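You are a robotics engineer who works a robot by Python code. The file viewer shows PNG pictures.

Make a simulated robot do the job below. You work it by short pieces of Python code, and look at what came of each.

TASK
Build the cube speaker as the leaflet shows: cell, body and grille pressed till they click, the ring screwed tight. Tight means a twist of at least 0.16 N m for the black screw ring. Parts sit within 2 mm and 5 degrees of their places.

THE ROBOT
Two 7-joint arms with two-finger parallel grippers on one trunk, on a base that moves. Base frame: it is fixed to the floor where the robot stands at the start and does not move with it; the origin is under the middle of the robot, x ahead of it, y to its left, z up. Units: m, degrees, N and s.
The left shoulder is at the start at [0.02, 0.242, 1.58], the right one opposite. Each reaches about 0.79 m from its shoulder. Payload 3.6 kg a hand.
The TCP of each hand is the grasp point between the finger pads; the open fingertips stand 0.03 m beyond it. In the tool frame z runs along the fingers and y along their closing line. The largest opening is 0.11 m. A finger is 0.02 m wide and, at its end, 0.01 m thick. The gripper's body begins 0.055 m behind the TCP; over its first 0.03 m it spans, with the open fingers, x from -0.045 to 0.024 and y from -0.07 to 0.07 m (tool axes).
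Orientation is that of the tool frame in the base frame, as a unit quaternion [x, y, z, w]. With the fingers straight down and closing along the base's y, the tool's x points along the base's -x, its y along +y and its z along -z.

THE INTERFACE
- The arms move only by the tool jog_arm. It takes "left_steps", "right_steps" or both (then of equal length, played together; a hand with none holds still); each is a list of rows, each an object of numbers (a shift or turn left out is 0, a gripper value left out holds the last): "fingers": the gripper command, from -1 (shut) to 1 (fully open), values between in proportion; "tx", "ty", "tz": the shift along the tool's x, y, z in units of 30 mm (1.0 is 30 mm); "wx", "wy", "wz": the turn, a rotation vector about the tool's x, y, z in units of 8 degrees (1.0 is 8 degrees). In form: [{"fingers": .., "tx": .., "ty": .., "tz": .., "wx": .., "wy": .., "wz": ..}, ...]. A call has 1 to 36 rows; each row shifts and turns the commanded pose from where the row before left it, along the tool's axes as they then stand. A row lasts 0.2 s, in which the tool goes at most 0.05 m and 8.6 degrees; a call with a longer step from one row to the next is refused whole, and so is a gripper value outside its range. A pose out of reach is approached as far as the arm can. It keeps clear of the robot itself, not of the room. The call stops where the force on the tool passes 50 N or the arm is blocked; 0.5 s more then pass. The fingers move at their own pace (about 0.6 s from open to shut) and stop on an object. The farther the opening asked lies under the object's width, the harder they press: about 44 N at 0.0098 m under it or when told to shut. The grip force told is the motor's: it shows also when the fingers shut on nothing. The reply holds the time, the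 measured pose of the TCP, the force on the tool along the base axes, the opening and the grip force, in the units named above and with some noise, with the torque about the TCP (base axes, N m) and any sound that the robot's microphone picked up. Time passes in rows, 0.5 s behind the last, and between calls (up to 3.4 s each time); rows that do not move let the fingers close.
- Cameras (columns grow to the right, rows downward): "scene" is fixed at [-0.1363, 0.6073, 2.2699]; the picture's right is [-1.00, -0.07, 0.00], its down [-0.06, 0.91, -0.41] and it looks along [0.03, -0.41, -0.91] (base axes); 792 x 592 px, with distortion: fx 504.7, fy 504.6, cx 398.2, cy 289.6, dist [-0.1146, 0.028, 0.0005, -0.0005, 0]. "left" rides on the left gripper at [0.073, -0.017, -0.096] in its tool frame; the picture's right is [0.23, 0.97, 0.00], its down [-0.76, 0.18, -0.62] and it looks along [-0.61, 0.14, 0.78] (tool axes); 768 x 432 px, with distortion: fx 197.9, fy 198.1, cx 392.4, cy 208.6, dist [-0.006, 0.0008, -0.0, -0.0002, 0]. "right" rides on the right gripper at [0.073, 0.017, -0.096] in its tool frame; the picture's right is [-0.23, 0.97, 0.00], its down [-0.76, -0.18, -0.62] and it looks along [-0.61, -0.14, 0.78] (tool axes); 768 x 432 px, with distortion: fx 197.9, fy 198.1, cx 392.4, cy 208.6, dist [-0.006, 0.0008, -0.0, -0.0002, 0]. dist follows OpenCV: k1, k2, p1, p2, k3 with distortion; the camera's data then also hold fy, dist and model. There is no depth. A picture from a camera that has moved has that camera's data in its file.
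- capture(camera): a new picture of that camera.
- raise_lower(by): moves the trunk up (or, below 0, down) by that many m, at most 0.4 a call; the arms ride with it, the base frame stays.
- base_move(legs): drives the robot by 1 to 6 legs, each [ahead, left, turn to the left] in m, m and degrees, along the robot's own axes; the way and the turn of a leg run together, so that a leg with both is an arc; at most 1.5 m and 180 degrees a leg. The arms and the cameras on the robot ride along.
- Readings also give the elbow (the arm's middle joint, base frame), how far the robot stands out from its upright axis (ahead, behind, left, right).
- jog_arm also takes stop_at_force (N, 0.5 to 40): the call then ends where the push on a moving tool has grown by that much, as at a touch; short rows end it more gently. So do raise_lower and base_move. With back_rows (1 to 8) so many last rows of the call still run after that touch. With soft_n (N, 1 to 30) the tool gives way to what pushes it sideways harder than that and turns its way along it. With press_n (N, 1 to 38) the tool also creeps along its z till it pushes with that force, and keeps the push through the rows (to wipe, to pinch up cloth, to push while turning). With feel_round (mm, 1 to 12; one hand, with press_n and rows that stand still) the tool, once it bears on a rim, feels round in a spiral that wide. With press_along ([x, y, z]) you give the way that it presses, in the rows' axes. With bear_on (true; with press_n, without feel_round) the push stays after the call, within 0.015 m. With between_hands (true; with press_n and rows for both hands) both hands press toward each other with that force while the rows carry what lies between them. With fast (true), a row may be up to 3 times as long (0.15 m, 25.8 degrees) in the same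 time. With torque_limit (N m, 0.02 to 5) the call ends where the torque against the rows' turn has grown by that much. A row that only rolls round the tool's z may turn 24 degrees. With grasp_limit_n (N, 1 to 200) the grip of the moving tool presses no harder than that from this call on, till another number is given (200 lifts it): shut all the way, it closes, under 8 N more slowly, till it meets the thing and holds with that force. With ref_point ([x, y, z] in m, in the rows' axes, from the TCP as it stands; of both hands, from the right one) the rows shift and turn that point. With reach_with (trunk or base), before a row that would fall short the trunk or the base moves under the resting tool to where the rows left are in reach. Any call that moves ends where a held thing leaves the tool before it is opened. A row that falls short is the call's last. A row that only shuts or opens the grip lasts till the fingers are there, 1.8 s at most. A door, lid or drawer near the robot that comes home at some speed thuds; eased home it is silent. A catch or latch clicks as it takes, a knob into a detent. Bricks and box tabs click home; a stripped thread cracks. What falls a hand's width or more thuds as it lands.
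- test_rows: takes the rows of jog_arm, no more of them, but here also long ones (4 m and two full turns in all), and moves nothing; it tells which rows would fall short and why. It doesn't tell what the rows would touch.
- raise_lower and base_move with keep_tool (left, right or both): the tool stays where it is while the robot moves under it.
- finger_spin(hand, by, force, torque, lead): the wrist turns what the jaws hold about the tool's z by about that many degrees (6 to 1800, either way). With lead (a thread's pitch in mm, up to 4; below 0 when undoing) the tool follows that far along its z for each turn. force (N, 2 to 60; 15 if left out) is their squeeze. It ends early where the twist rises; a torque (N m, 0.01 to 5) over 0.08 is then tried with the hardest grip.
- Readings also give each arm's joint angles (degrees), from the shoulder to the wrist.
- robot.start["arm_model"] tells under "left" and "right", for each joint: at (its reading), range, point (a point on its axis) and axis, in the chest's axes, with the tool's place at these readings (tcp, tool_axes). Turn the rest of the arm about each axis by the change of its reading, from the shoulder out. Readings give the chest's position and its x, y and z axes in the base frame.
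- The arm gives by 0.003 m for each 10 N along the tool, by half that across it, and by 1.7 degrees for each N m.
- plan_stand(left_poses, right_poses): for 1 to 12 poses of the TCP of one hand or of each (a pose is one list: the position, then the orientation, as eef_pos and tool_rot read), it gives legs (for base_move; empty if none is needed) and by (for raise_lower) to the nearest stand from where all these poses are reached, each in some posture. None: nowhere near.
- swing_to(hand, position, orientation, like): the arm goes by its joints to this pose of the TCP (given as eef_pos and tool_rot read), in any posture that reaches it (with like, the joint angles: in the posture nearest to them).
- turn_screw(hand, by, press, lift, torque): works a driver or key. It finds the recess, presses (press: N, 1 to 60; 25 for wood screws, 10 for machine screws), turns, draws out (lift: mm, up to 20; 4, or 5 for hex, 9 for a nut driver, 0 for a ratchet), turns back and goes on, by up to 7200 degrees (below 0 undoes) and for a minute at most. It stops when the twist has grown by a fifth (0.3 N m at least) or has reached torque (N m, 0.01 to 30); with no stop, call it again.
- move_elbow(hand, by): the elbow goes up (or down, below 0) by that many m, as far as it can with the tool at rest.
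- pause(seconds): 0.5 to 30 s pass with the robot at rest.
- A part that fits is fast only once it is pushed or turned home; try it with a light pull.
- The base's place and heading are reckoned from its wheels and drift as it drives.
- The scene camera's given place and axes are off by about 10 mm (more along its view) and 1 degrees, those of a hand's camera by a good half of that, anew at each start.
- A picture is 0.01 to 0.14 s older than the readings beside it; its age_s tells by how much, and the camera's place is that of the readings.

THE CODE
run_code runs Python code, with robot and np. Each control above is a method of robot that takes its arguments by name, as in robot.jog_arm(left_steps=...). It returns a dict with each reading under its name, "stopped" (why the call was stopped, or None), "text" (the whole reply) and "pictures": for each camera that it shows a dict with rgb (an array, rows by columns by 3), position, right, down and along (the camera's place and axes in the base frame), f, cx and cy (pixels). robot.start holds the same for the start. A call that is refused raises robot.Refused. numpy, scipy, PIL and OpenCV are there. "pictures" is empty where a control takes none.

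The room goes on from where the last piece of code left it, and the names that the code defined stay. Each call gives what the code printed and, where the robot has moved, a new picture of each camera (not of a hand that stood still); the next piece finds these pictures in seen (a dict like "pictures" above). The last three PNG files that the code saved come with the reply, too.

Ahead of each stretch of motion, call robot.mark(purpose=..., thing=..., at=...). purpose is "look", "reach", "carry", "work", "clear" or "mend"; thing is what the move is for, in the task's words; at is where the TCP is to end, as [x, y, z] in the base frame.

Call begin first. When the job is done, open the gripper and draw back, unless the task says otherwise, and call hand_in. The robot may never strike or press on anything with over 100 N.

Request:
begin()

```text
The code runs in /workdir/runs/start0.
time: 0.0
left_eef_pos: [0.411, 0.0173, 1.1562]
left_tool_rot: [0.001, 1.0, 0.0, 0.0]
left_wrist_force: [0.5, 0.2, -0.2]
left_wrist_torque: [0.01, 0.01, -0.03]
left_gripper_width: 0.1101
left_finger_force: 0.1
left_joint angles: [24.9, -9.4, -32.0, 76.6, 51.6, -128.3, 80.0]
left_elbow: [0.1716, 0.1778, 1.3138]
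right_eef_pos: [0.2849, -0.2976, 1.0828]
right_tool_rot: [-0.002, 1.0, 0.0, -0.001]
right_wrist_force: [0.4, 0.1, 0.7]
right_wrist_torque: [-0.01, 0.02, 0.01]
right_gripper_width: 0.11
right_finger_force: 0.0
right_joint angles: [27.0, 56.9, -72.1, 106.0, 68.2, -77.2, 75.2]
right_elbow: [0.1169, -0.4887, 1.4103]
trunk travel left (down, up): [-0.693, 0.07]
robot x, y, heading: [-0.0027, 0.0003, -0.2]
stands out: [0.462, 0.309, 0.303, 0.56]
chest position: [0.0008, 0.0009, 1.5811]
chest axes: [[1.0, 0.0, -0.0016], [0.0, 1.0, 0.0002], [0.0016, -0.0002, 1.0]]
at 0 s; pictures: scene, right, left
```

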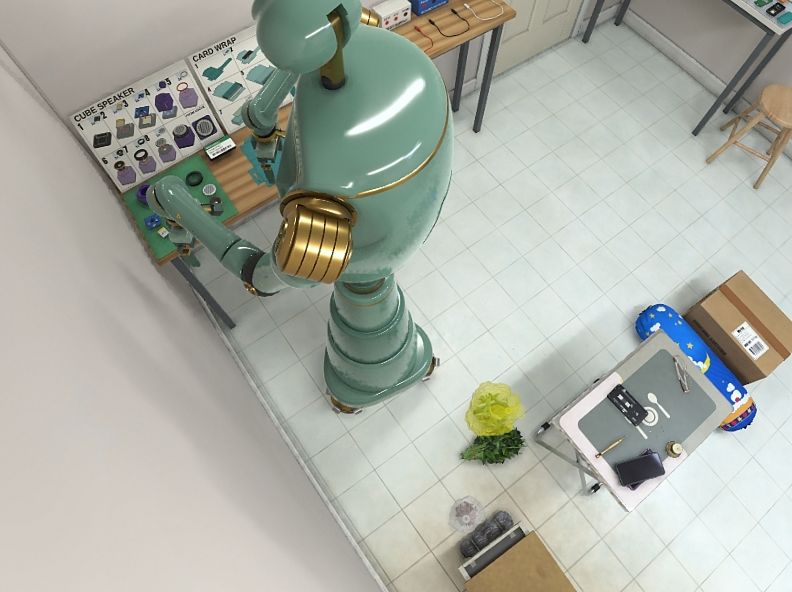

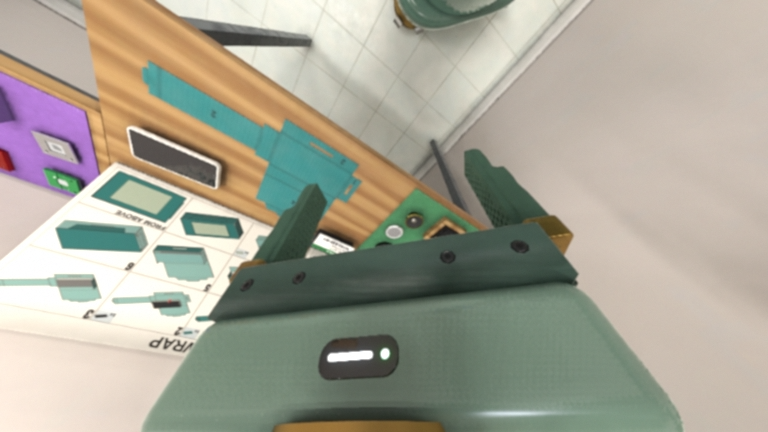

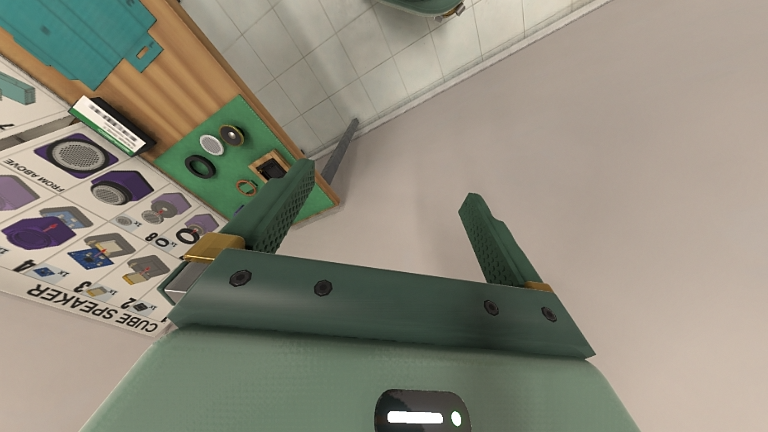

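```python
import cv2, os
from PIL import Image
S=robot.start
print(S.keys())
for k,v in S['pictures'].items():
    print(k,{a:(b if a!='rgb' else b.shape) for a,b in v.items()})
print(S['arm_model'])
def crop(img,box,s,name,rot=0):
    im=Image.fromarray(img).crop(box)
    im=im.resize((int(im.width*s),int(im.height*s)),Image.LANCZOS)
    if rot: im=im.rotate(rot,expand=True,resample=Image.BICUBIC)
    im.save(name)
crop(S['pictures']['scene']['rgb'],(60,40,280,280),5,'a.png')
crop(S['pictures']['left']['rgb'],(0,70,350,350),4,'b.png',180)
```

```text
dict_keys(['stopped', 'text', 'time', 'left_eef_pos', 'left_tool_rot', 'left_wrist_force', 'left_wrist_torque', 'left_gripper_width', 'left_finger_force', 'left_joint angles', 'left_elbow', 'right_eef_pos', 'right_tool_rot', 'right_wrist_force', 'right_wrist_torque', 'right_gripper_width', 'right_finger_force', 'right_joint angles', 'right_elbow', 'trunk travel left (down, up)', 'robot x, y, heading', 'stands out', 'chest position', 'chest axes', 'pictures', 'arm_model'])
scene {'position': array([-0.1363,  0.6073,  2.2699]), 'right': array([-0.9978, -0.0667,  0.    ]), 'down': array([-0.0607,  0.908 , -0.4146]), 'along': array([ 0.0277, -0.4137, -0.91  ]), 'f': 504.7, 'cx': 398.2, 'cy': 289.6, 'fy': 504.6, 'dist': array([-0.1146,  0.028 ,  0.0005, -0.0005,  0.    ]), 'model': 'radial', 'age_s': 0.087, 'rgb': (592, 792, 3)}
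right {'position': array([ 0.2128, -0.2808,  1.1793]), 'right': array([2.250e-01, 9.744e-01, 2.000e-04]), 'down': array([ 0.7626, -0.1762,  0.6225]), 'along': array([ 0.6065, -0.1399, -0.7827]), 'f': 197.9, 'cx': 392.4, 'cy': 208.6, 'fy': 198.1, 'dist': array([-0.006 ,  0.0008, -0.    , -0.0002,  0.    ]), 'model': 'radial', 'age_s': 0.115, 'rgb': (432, 768, 3)}
left {'position': array([0.338 , 0.0013, 1.2524]), 'right': array([-2.256e-01,  9.742e-01,  4.000e-04]), 'down': array([0.7619, 0.1762, 0.6233]), 'along': array([ 0.6072,  0.141 , -0.782 ]), 'f': 197.9, 'cx': 392.4, 'cy': 208.6, 'fy': 198.1, 'dist': array([-0.006 ,  0.0008, -0.    , -0.0002,  0.    ]), 'model': 'radial', 'age_s': 0.087, 'rgb': (432, 768, 3)}
{'left': {'at': [24.89, -9.37, -32.03, 76.56, 51.59, -128.27, 79.95], 'range': [[-66.0, 170.0], [-23.0, 147.0], [-147.0, 147.0], [2.0, 144.0], [-164.0, 164.0], [-164.0, 164.0], [-172.0, 172.0]], 'point': [[0.0195, 0.174, 0.0002], [0.0195, 0.242, 0.0002], [0.0584, 0.2267, -0.0835], [0.1705, 0.1759, -0.2663], [0.2519, 0.1244, -0.2748], [0.4103, 0.0173, -0.2326], [0.4104, 0.0173, -0.2876]], 'axis': [[0.0, -1.0, 0.0002], [0.907, 0.0001, 0.4211], [-0.4155, 0.163, 0.8949], [-0.5392, -0.8365, -0.098], [-0.8091, 0.5468, -0.2155], [-0.8534, -0.1514, 0.4988], [-0.0016, -0.0001, 1.0]], 'slides': [False, False, False, False, False, False, False], 'tcp': [0.4107, 0.0174, -0.4226], 'tool_axes': [[-1.0, -0.0003, -0.0016], [-0.0003, 1.0, 0.0001], [0.0016, 0.0001, -1.0]]}, 'right': {'at': [26.95, 56.87, -72.11, 105.96, 68.24, -77.24, 75.15], 'range': [[-66.0, 170.0], [-23.0, 147.0], [-147.0, 147.0], [2.0, 144.0], [-164.0, 164.0], [-164.0, 164.0], [-172.0, 172.0]], 'point': [[0.0195, -0.1734, 0.0003], [0.0195, -0.2414, 0.0003], [0.0427, -0.3198, -0.0453], [0.1154, -0.4876, -0.1683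], [0.1774, -0.4396, -0.2248], [0.2837, -0.2966, -0.3061], [0.2838, -0.2966, -0.3611]], 'axis': [[0.0, -1.0, 0.0002], [-0.8913, -0.0001, -0.4535], [0.2478, -0.8375, -0.4869], [0.7315, -0.1678, 0.6609], [0.5427, 0.7302, -0.4152], [0.8383, -0.2213, -0.4983], [0.0021, -0.0007, -1.0]], 'slides': [False, False, False, False, False, False, False], 'tcp': [0.2841, -0.2967, -0.4961], 'tool_axes': [[-1.0, -0.0011, -0.0021], [-0.0011, 1.0, -0.0007], [0.0021, -0.0007, -1.0]]}}
at 0 s; pictures: a.png, b.png
```

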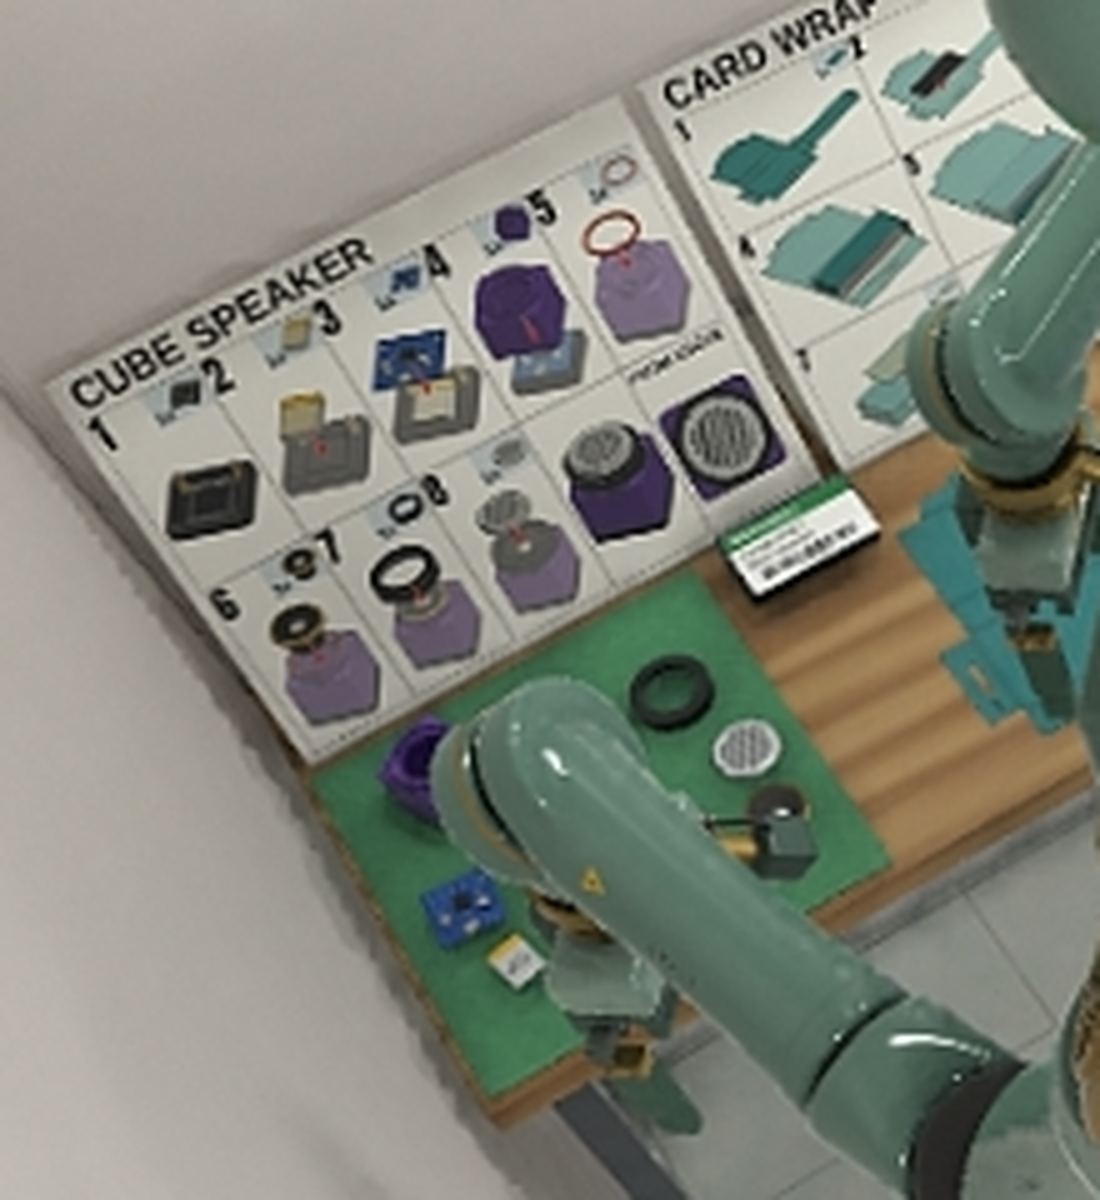

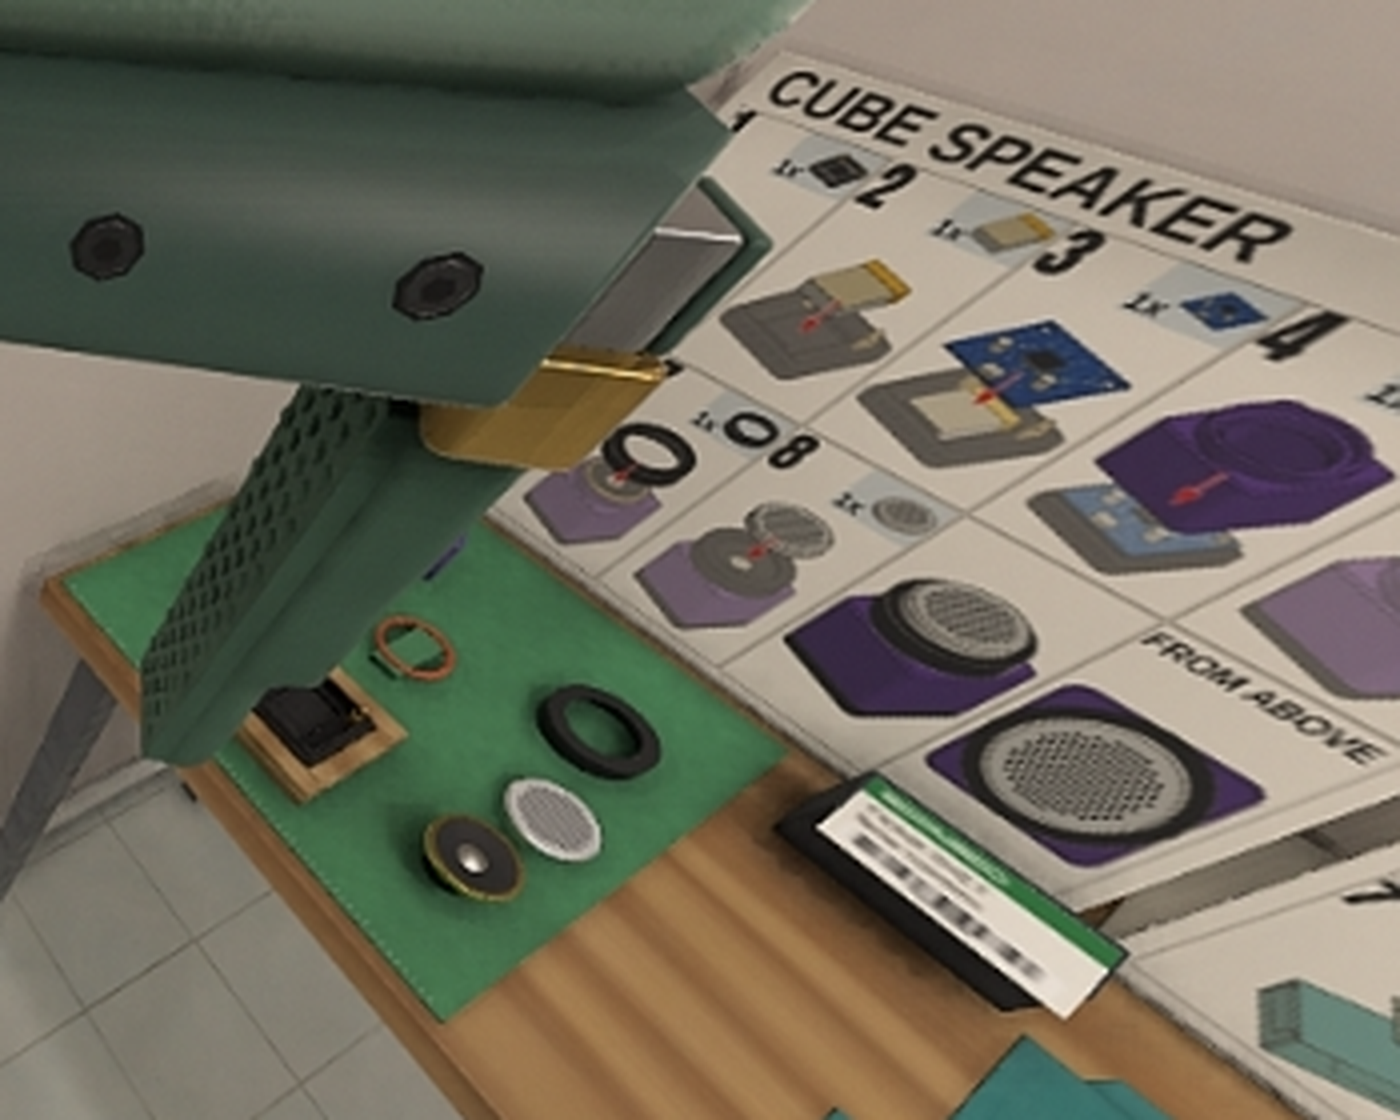

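```python
from scipy.spatial.transform import Rotation as Rot
def Kof(p): return np.array([[p['f'],0,p['cx']],[0,p['fy'],p['cy']],[0,0,1.]])
def Rof(p): return np.array([p['right'],p['down'],p['along']])
def ray(p,uv):
    n=cv2.undistortPoints(np.array([[uv]],float),Kof(p),np.array(p['dist']))[0,0]
    d=Rof(p).T@np.array([n[0],n[1],1]); return np.array(p['position']),d/np.linalg.norm(d)
def onz(p,uv,z):
    o,d=ray(p,uv); return o+d*(z-o[2])/d[2]
def proj(p,X):
    X=np.atleast_2d(np.array(X,float))
    c=(X-p['position'])@Rof(p).T
    uv,_=cv2.projectPoints(c,np.zeros(3),np.zeros(3),Kof(p),np.array(p['dist']))
    return uv[:,0]
def tri(obs):
    A=np.zeros((3,3));b=np.zeros(3);rs=[]
    for p,uv in obs:
        o,d=ray(p,uv);M=np.eye(3)-np.outer(d,d);A+=M;b+=M@o;rs.append((o,M))
    X=np.linalg.solve(A,b)
    return X,[round(float(np.linalg.norm(M@(X-o))),4) for o,M in rs]
np.set_printoptions(precision=4,suppress=True)
P=S['pictures']
sc=lambda x,y:(60+x/5-.5,40+y/5-.5)
lf=lambda x,y:(350-x/4-.5,350-y/4-.5)
for n,a,b,c in [('ring',(671,690),(598,730),None),('grille',(747,747),(552,818),(394,232)),('matFR',(890,860),(443,1020),(416,189)),('matBR',(696,571),(788,748),None),('matFL',(492,1094),(62,582),None)]:
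    print(n,tri([(P['scene'],sc(*a)),(P['left'],lf(*b))]))
    if c: print('  ',tri([(P['right'],c),(P['left'],lf(*b))]))
crop(P['right']['rgb'],(300,160,520,280),6,'a.png',180)
```

```text
ring (array([ 0.7813, -0.5743,  0.6374]), [0.0074, 0.0074])
grille (array([ 0.7757, -0.6271,  0.4909]), [0.0027, 0.0027])
   (array([ 0.5937, -0.3657,  0.8001]), [0.0058, 0.0058])
matFR (array([ 0.4526, -0.2544,  0.8777]), [0.0165, 0.0165])
   (array([ 0.472 , -0.2853,  0.7932]), [0.0038, 0.0038])
matBR (array([ 0.7579, -0.6555,  0.6934]), [0.0039, 0.0039])
matFL (array([ 0.6773, -0.0816,  0.8605]), [0.0146, 0.0146])
at 0 s; pictures: a.png
```

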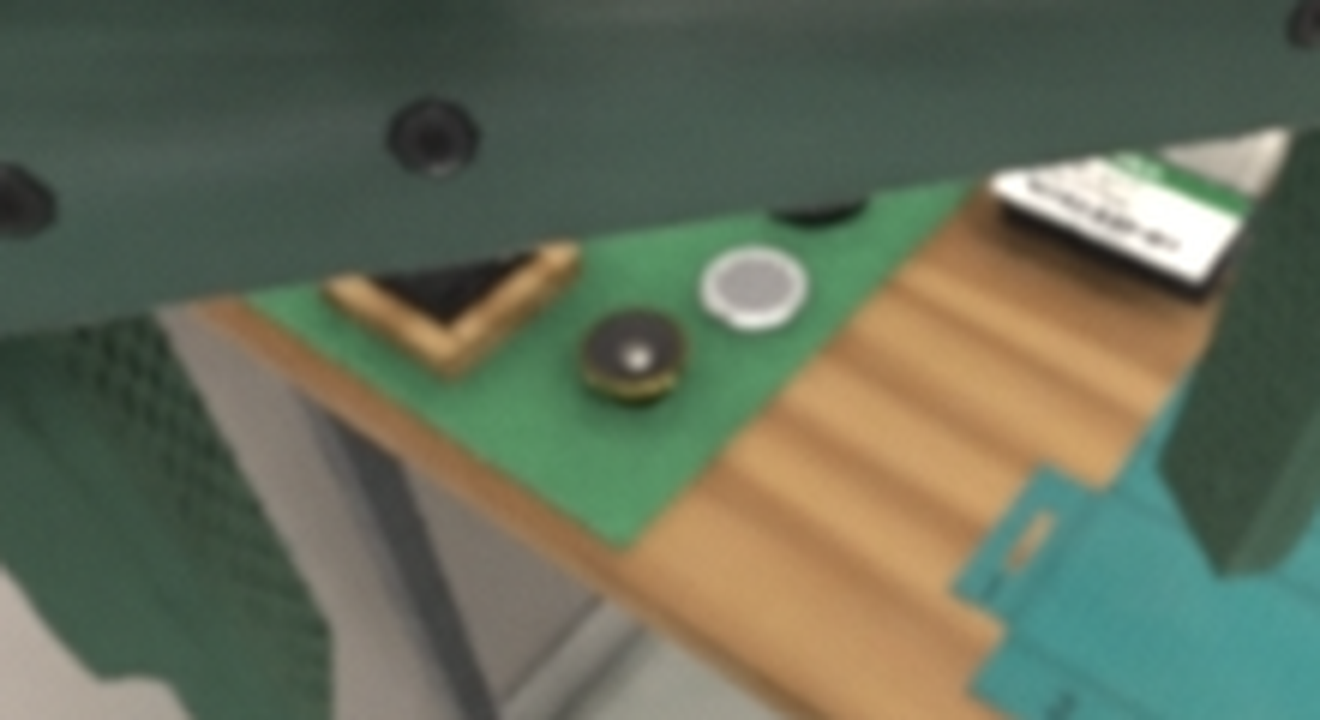

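```python
rf=lambda x,y:(520-x/6-.5,280-y/6-.5)
for n,b,c in [('grille',(552,818),(754,287)),('matFR',(443,1020),(622,547)),('drv',(470,858),(636,357)),('jig',(303,797),(447,362))]:
    print(n,tri([(P['right'],rf(*c)),(P['left'],lf(*b))]))
z0=0.795
for n,a in [('matFR',(890,860)),('matBR',(696,571)),('matFL',(492,1094)),('matBL',(312,772)),('ring',(671,690)),('grille',(747,747)),('body',(425,770)),('board',(463,908)),('cell',(517,960))]:
    print(n,onz(P['scene'],sc(*a),z0))
for n,a in [('matFR',(443,1020)),('matBR',(788,748)),('matFL',(62,582)),('ring',(598,730)),('grille',(552,818)),('drv',(470,858)),('gasket',(413,648)),('base',(315,722))]:
    print(n,onz(P['left'],lf(*a),z0))
# top-down mosaics
def ortho(p,c,half,z,res=0.001,ang=0):
    n=int(2*half/res)
    a=(np.arange(n)-n/2+.5)*res
    U,V=np.meshgrid(a,a)
    ca,sa=np.cos(np.radians(ang)),np.sin(np.radians(ang))
    fw=np.array([ca,sa]);lt=np.array([-sa,ca])
    XY=np.array(c[:2])+(-V[...,None])*fw+(-U[...,None])*lt
    X=np.concatenate([XY,np.full((n,n,1),z)],-1).reshape(-1,3)
    uv=proj(p,X).reshape(n,n,2).astype(np.float32)
    return cv2.remap(p['rgb'],uv[...,0],uv[...,1],cv2.INTER_CUBIC)
Image.fromarray(ortho(P['scene'],(0.2,0),1.0,z0,0.002)).save('a.png')
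Image.fromarray(ortho(P['scene'],(0.2,0),1.0,0,0.002)).save('b.png')
```

```text
grille (array([ 0.594 , -0.3663,  0.7989]), [0.0062, 0.0062])
matFR (array([ 0.4718, -0.2857,  0.7918]), [0.0045, 0.0045])
drv (array([ 0.553 , -0.3062,  0.8104]), [0.0058, 0.0058])
jig (array([ 0.575 , -0.227 ,  0.8014]), [0.0046, 0.0046])
matFR [ 0.4912 -0.3262  0.795 ]
matBR [ 0.6968 -0.5755  0.795 ]
matFL [ 0.7302 -0.1256  0.795 ]
matBL [ 0.9446 -0.3808  0.795 ]
ring [ 0.6878 -0.4648  0.795 ]
grille [ 0.6177 -0.4169  0.795 ]
body [ 0.857  -0.3861  0.795 ]
board [ 0.7932 -0.2708  0.795 ]
cell [ 0.7413 -0.2308  0.795 ]
matFR [ 0.475  -0.2871  0.795 ]
matBR [ 0.6848 -0.5352  0.795 ]
matFL [ 0.7147 -0.0852  0.795 ]
ring [ 0.6717 -0.423   0.795 ]
grille [ 0.6025 -0.3756  0.795 ]
drv [ 0.5663 -0.322   0.795 ]
gasket [ 0.7113 -0.3216  0.795 ]
base [ 0.6373 -0.248   0.795 ]
at 0 s; pictures: a.png, b.png
```

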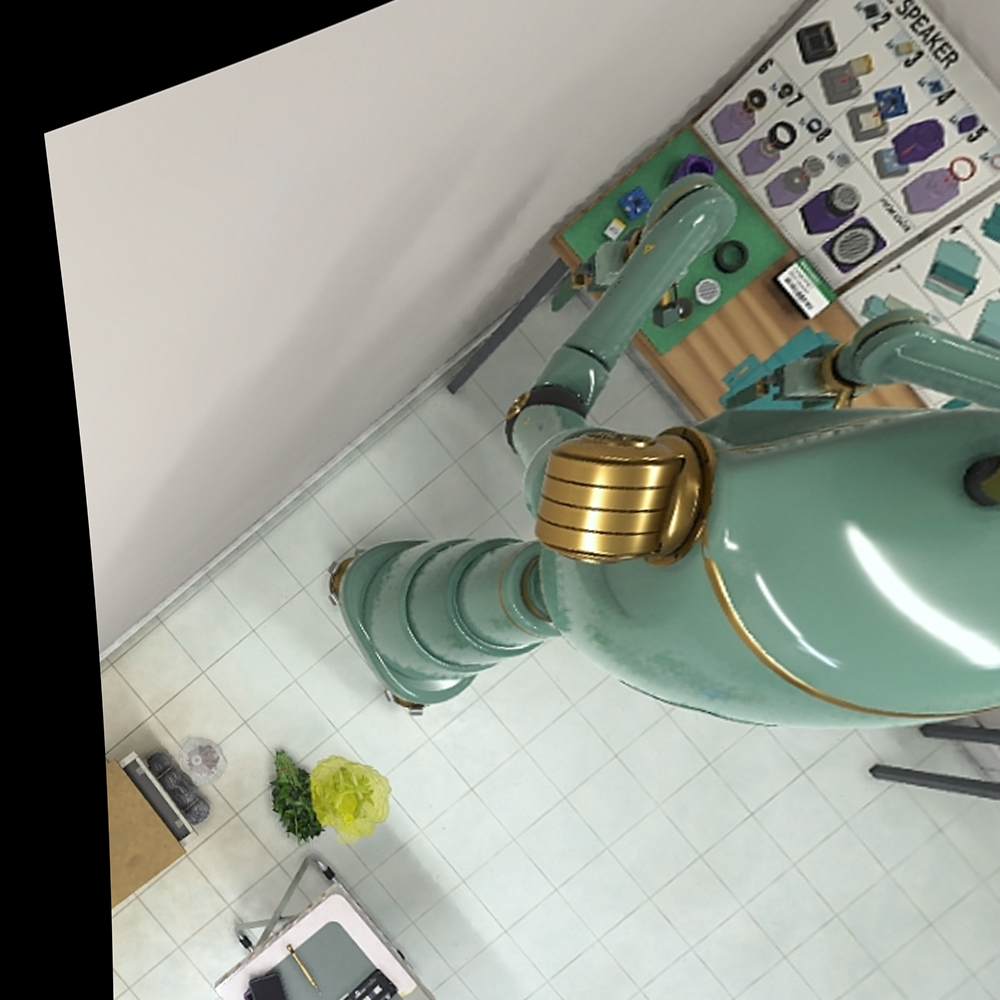

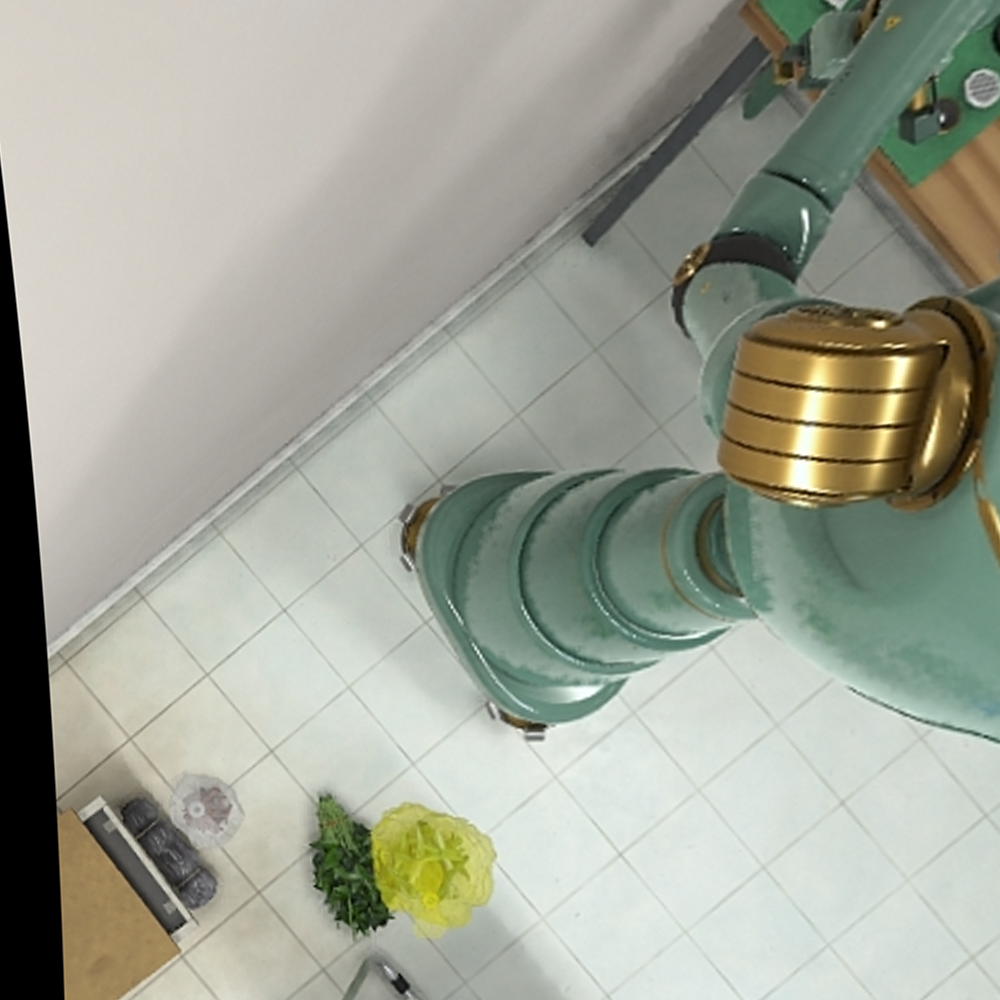

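```python
TH=-50.
def Rz(a): return Rot.from_euler('z',a,degrees=True).as_matrix()
def T2B(u,v,z): return Rz(TH)@np.array([u,v,z])
def B2T(X): return Rz(-TH)@np.array(X)
R0=np.diag([-1.,1,-1])
def Rdown(yaw,pitch=0,roll=0):
    # yaw: base direction in which the camera looks; pitch>0 lifts the fingers forward
    return Rz(yaw)@Rot.from_euler('y',-pitch,degrees=True).as_matrix()@Rot.from_euler('x',roll,degrees=True).as_matrix()@R0
def pose(X,R): return list(map(float,X))+list(map(float,Rot.from_matrix(R).as_quat()))
pts={'cell':(0.612,0.433,0.81),'board':(0.676,0.447,0.81),'body':(0.78,0.416,0.84),'bodyup':(0.78,0.416,0.93),'jig':(0.595,0.325,0.82),'jigup':(0.595,0.325,0.97),'drv':(0.6,0.225,0.82),'ring':(0.755,0.243,0.81),'grille':(0.675,0.22,0.81)}
L=[pose(T2B(*p),Rdown(TH)) for p in pts.values()]
print(robot.plan_stand(left_poses=L)['text'])
print(robot.plan_stand(right_poses=L)['text'])
L2=[pose(T2B(*p),Rdown(TH+40)) for p in pts.values()]
print(robot.plan_stand(right_poses=L2)['text'])
```

```text
legs: [[0.225, -0.225, 0.0], [0.0, 0.0, -30.0]]
by: -0.5
legs: [[0.3, 0.0, 0.0]]
by: -0.4
legs: [[0.3, 0.0, 0.0]]
by: -0.4
at 0 s; pictures: scene
```

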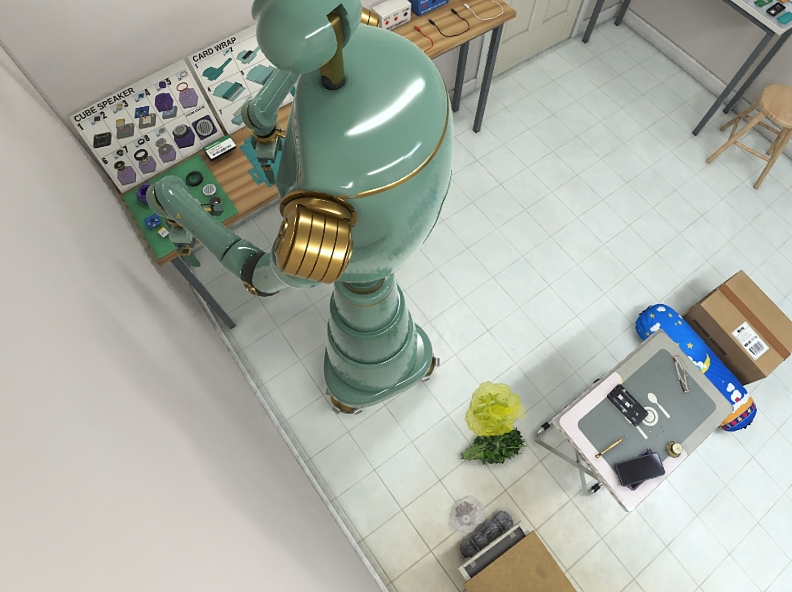

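```python
print(B2T(onz(P['right'],(310,41),0)))
LOG=[]; PICS={}
def show(r):
    print('\n'.join(l for l in r['text'].split('\n') if not l.startswith(('right_','chest axes')) or 'eef' in l))
    global last; last=r
tgt=T2B(0.30,0.0,0)
d=Rz(25)@tgt/np.sinc(25/180)
print(d)
robot.mark(purpose='reach',thing='cube speaker parts',at=list(T2B(0.711,0.017,1.156)))
r=robot.base_move(legs=[[float(d[0]),float(d[1]),-50.]])
show(r)
```

```text
[ 0.5472 -0.3407  0.    ]
[ 0.2807 -0.1309  0.    ]
time: 4.6
left_eef_pos: [0.4667, -0.5424, 1.1566]
left_tool_rot: [0.432, 0.902, 0.0, 0.0]
left_wrist_force: [0.6, -0.9, 0.6]
left_wrist_torque: [-0.03, 0.02, 0.0]
left_gripper_width: 0.1101
left_finger_force: 0.1
left_joint angles: [27.3, -6.0, -37.2, 76.6, 57.2, -127.4, 83.9]
left_elbow: [0.4581, -0.2539, 1.3139]
right_eef_pos: [0.1435, -0.6409, 1.0842]
trunk travel left (down, up): [-0.693, 0.07]
robot x, y, heading: [0.1958, -0.2358, -51.0]
stands out: [0.46, 0.326, 0.301, 0.56]
chest position: [0.1966, -0.2336, 1.5797]
at 5 s; pictures: scene, right, left
```

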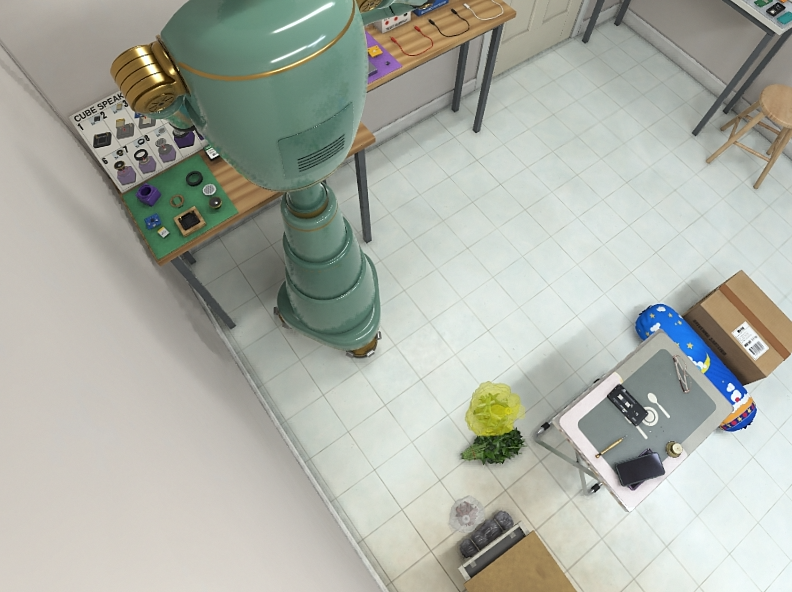

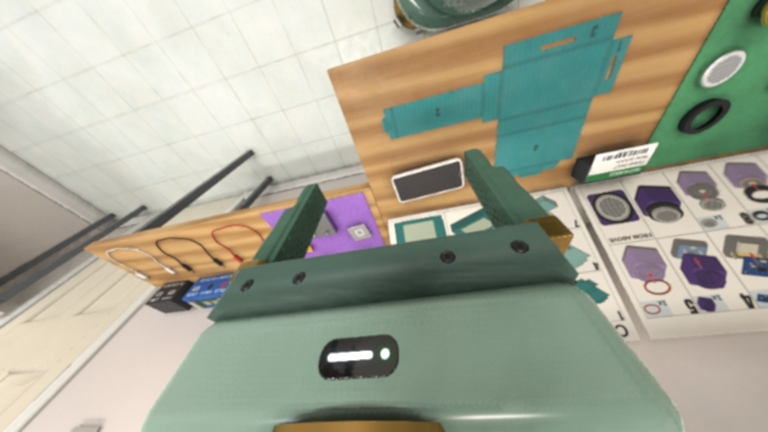

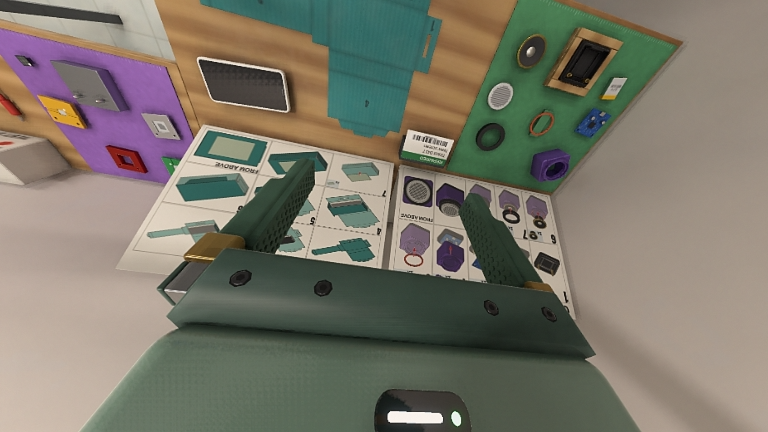

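```python
import copy
PICS['s0']=P['scene'];PICS['l0']=P['left'];PICS['r0']=P['right']
PICS['s1']=seen['scene'];PICS['l1']=seen['left'];PICS['r1']=seen['right']
print(r['text'])
crop(seen['left']['rgb'],(440,0,700,200),5,'a.png',180)
crop(seen['scene']['rgb'],(110,140,250,270),8,'b.png')
for n,a,b in [('grille',(500,96),(723,68)),('ring',(490,136),(705,116))]:
    X,e=tri([(PICS['l1'],a),(PICS['r1'],b)]);print(n,B2T(X),e)
for n,a,b in [('grille',(500,96),lf(552,818)),('ring',(490,136),lf(598,730)),('matFL',(682,42),lf(62,582))]:
    X,e=tri([(PICS['l1'],a),(PICS['l0'],b)]);print(n,B2T(X),e)
Image.fromarray(ortho(seen['left'],T2B(0.7,0.3,0),0.25,0.795,0.0005,TH)).save('c.png')
```

```text
time: 4.6
left_eef_pos: [0.4667, -0.5424, 1.1566]
left_tool_rot: [0.432, 0.902, 0.0, 0.0]
left_wrist_force: [0.6, -0.9, 0.6]
left_wrist_torque: [-0.03, 0.02, 0.0]
left_gripper_width: 0.1101
left_finger_force: 0.1
left_joint angles: [27.3, -6.0, -37.2, 76.6, 57.2, -127.4, 83.9]
left_elbow: [0.4581, -0.2539, 1.3139]
right_eef_pos: [0.1435, -0.6409, 1.0842]
right_tool_rot: [0.431, 0.902, 0.0, 0.0]
right_wrist_force: [-0.4, -0.1, -0.9]
right_wrist_torque: [-0.01, 0.0, 0.01]
right_gripper_width: 0.11
right_finger_force: 0.0
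right_joint angles: [27.0, 57.0, -72.1, 106.1, 68.3, -77.3, 75.2]
right_elbow: [-0.1103, -0.6301, 1.411]
trunk travel left (down, up): [-0.693, 0.07]
robot x, y, heading: [0.1958, -0.2358, -51.0]
stands out: [0.46, 0.326, 0.301, 0.56]
chest position: [0.1966, -0.2336, 1.5797]
chest axes: [[0.6284, -0.7779, -0.0009], [0.7779, 0.6284, -0.0003], [0.0007, -0.0005, 1.0]]
grille [0.6624 0.227  0.793 ] [0.0026, 0.0026]
ring [0.7404 0.2463 0.7962] [0.0025, 0.0025]
grille [0.6645 0.2205 0.8049] [0.0006, 0.0006]
ring [0.7415 0.2419 0.8056] [0.0017, 0.0017]
matFL [0.5201 0.4894 0.8021] [0.0002, 0.0002]
at 5 s; pictures: a.png, b.png, c.png
```

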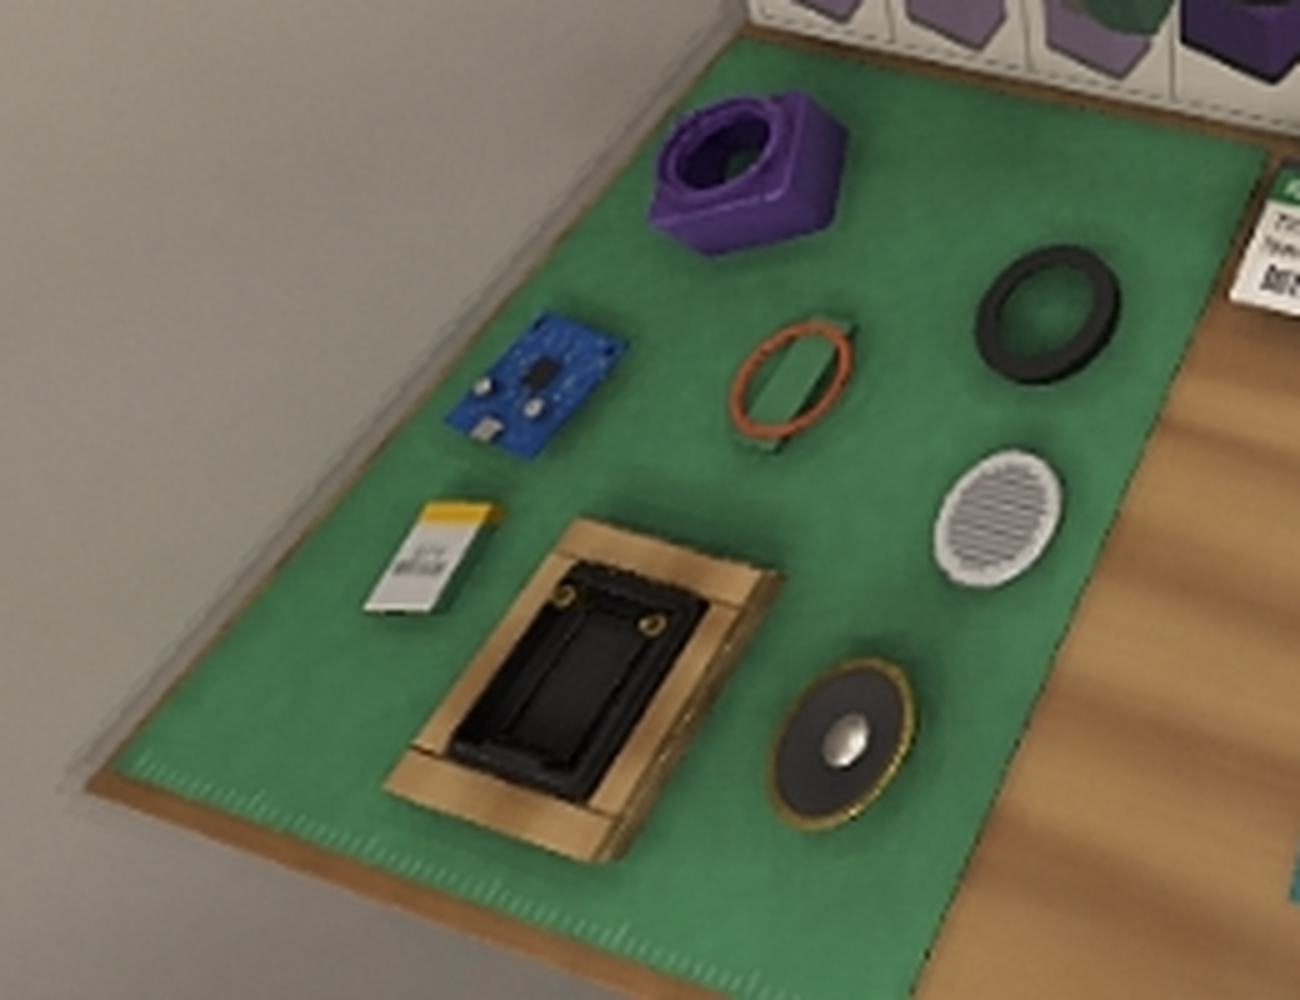

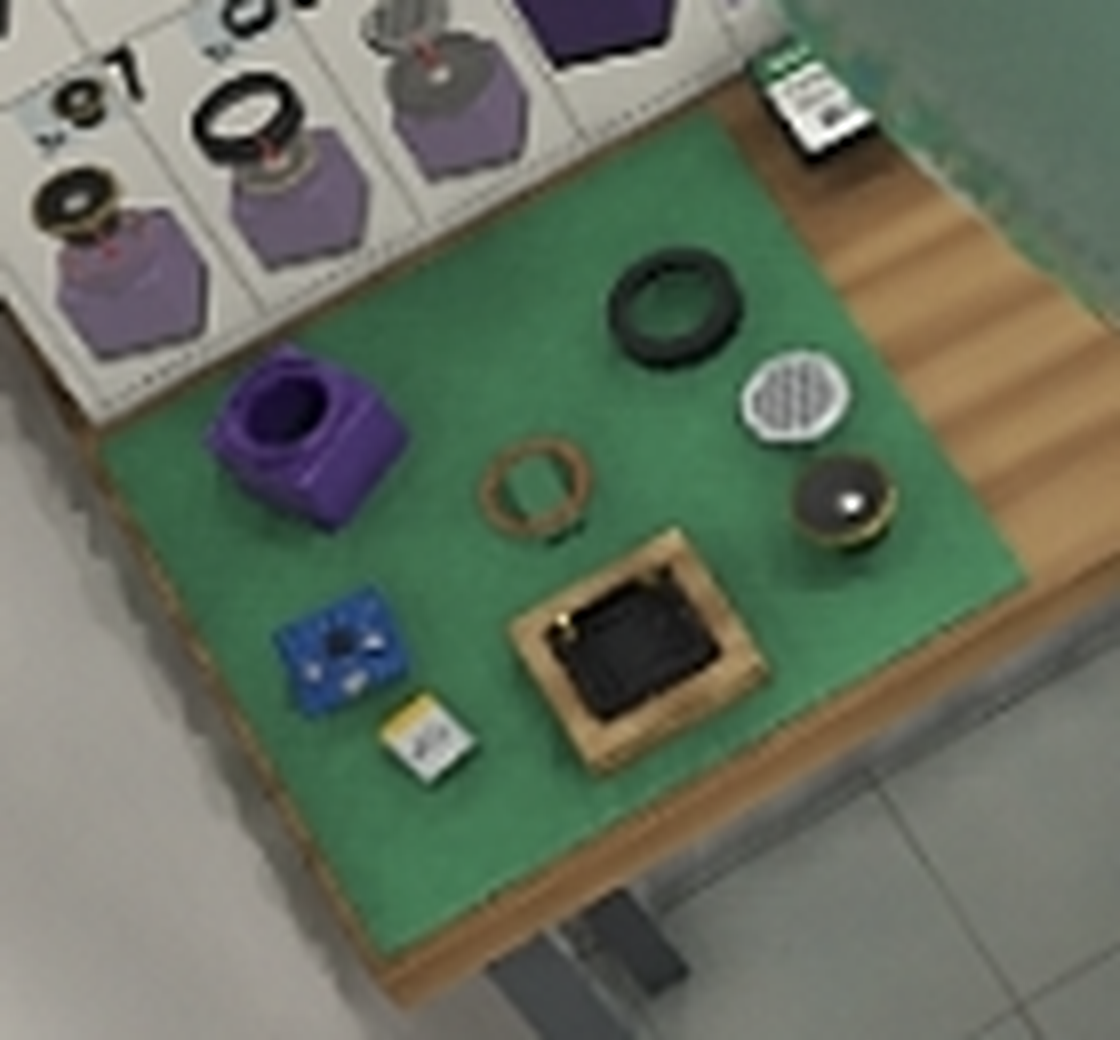

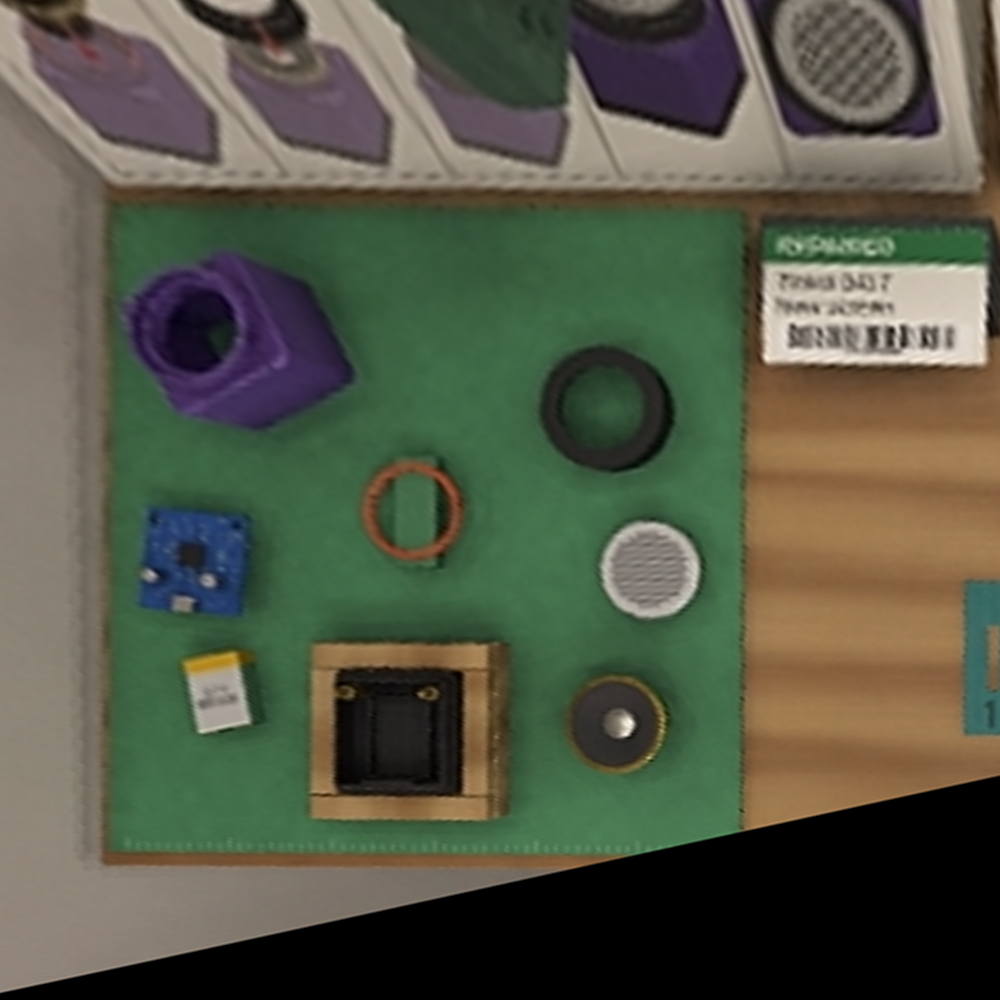

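```python
def cur(r=None,h='left'):
    r=r or last
    return np.array(r[h+'_eef_pos']),Rot.from_quat(r[h+'_tool_rot']).as_matrix()
def show(r):
    global last; last=r
    X,R=cur(r)
    e=Rot.from_matrix(Rz(-TH)@R@R0.T).as_euler('ZYX',degrees=True)
    keep=[l for l in r['text'].split('\n') if not l.startswith(('right_','chest','left_eef','left_tool','left_elbow','trunk','robot x','stands'))]
    print(' | '.join(keep))
    print('  TCP(uvz)',B2T(X),'ypr',e.round(2),'elbow',B2T(r['left_elbow']).round(3),'chest',B2T(r['chest position']).round(3),'base',r['robot x, y, heading'])
def keep(n,cam='left',p=None):
    p=p or robot.capture(camera=cam)['pictures'][cam]
    PICS[n]=p; return p
X,R=cur(r)
robot.mark(purpose='reach',thing='cube speaker parts',at=[float(X[0]),float(X[1]),1.017])
r=robot.raise_lower(by=-0.14); show(r)
keep('l2')
r=robot.raise_lower(by=-0.12,keep_tool='both'); show(r)
print(r['text'])
```

```text
time: 6.8 | left_wrist_force: [0.2, 1.3, -0.1] | left_wrist_torque: [-0.01, 0.02, 0.03] | left_gripper_width: 0.1101 | left_finger_force: 0.1 | left_joint angles: [27.2, -6.0, -37.2, 78.0, 57.4, -128.4, 84.6]
  TCP(uvz) [0.7147 0.0096 1.0178] ypr [-0.93  0.    0.  ] elbow [0.49  0.19  1.174] chest [ 0.311 -0.     1.439] base [0.1958, -0.2356, -50.9]
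time: 8.1 | left_wrist_force: [0.6, 0.0, 0.4] | left_wrist_torque: [0.01, 0.02, 0.03] | left_gripper_width: 0.1101 | left_finger_force: 0.1 | left_joint angles: [26.4, -9.7, -31.8, 85.0, 63.1, -144.5, 92.2] | left hand out of reach, approached as far as the arm can: row 1
  TCP(uvz) [0.7153 0.0089 1.0163] ypr [-0.93  0.15  0.05] elbow [0.488 0.169 1.13 ] chest [ 0.313 -0.     1.397] base [0.1958, -0.2356, -50.9]
time: 8.1
left_eef_pos: [0.4666, -0.5422, 1.0163]
left_tool_rot: [0.43, 0.903, 0.001, -0.001]
left_wrist_force: [0.6, 0.0, 0.4]
left_wrist_torque: [0.01, 0.02, 0.03]
left_gripper_width: 0.1101
left_finger_force: 0.1
left_joint angles: [26.4, -9.7, -31.8, 85.0, 63.1, -144.5, 92.2]
left_elbow: [0.4426, -0.2653, 1.1295]
left hand out of reach, approached as far as the arm can: row 1
right_eef_pos: [0.1431, -0.6407, 0.9437]
right_tool_rot: [0.431, 0.902, 0.0, 0.0]
right_wrist_force: [0.6, -0.1, -0.3]
right_wrist_torque: [-0.02, 0.03, 0.0]
right_gripper_width: 0.11
right_finger_force: 0.1
right_joint angles: [22.9, 60.5, -62.1, 115.6, 72.6, -86.8, 78.7]
right_elbow: [-0.1276, -0.6309, 1.2376]
trunk travel left (down, up): [-0.51, 0.253]
robot x, y, heading: [0.1958, -0.2356, -50.9]
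stands out: [0.461, 0.326, 0.303, 0.575]
chest position: [0.2012, -0.24, 1.3972]
chest axes: [[0.6285, -0.7774, -0.025], [0.7776, 0.6287, 0.0001], [0.0156, -0.0195, 0.9997]]
at 8 s; pictures: scene, right, left
```

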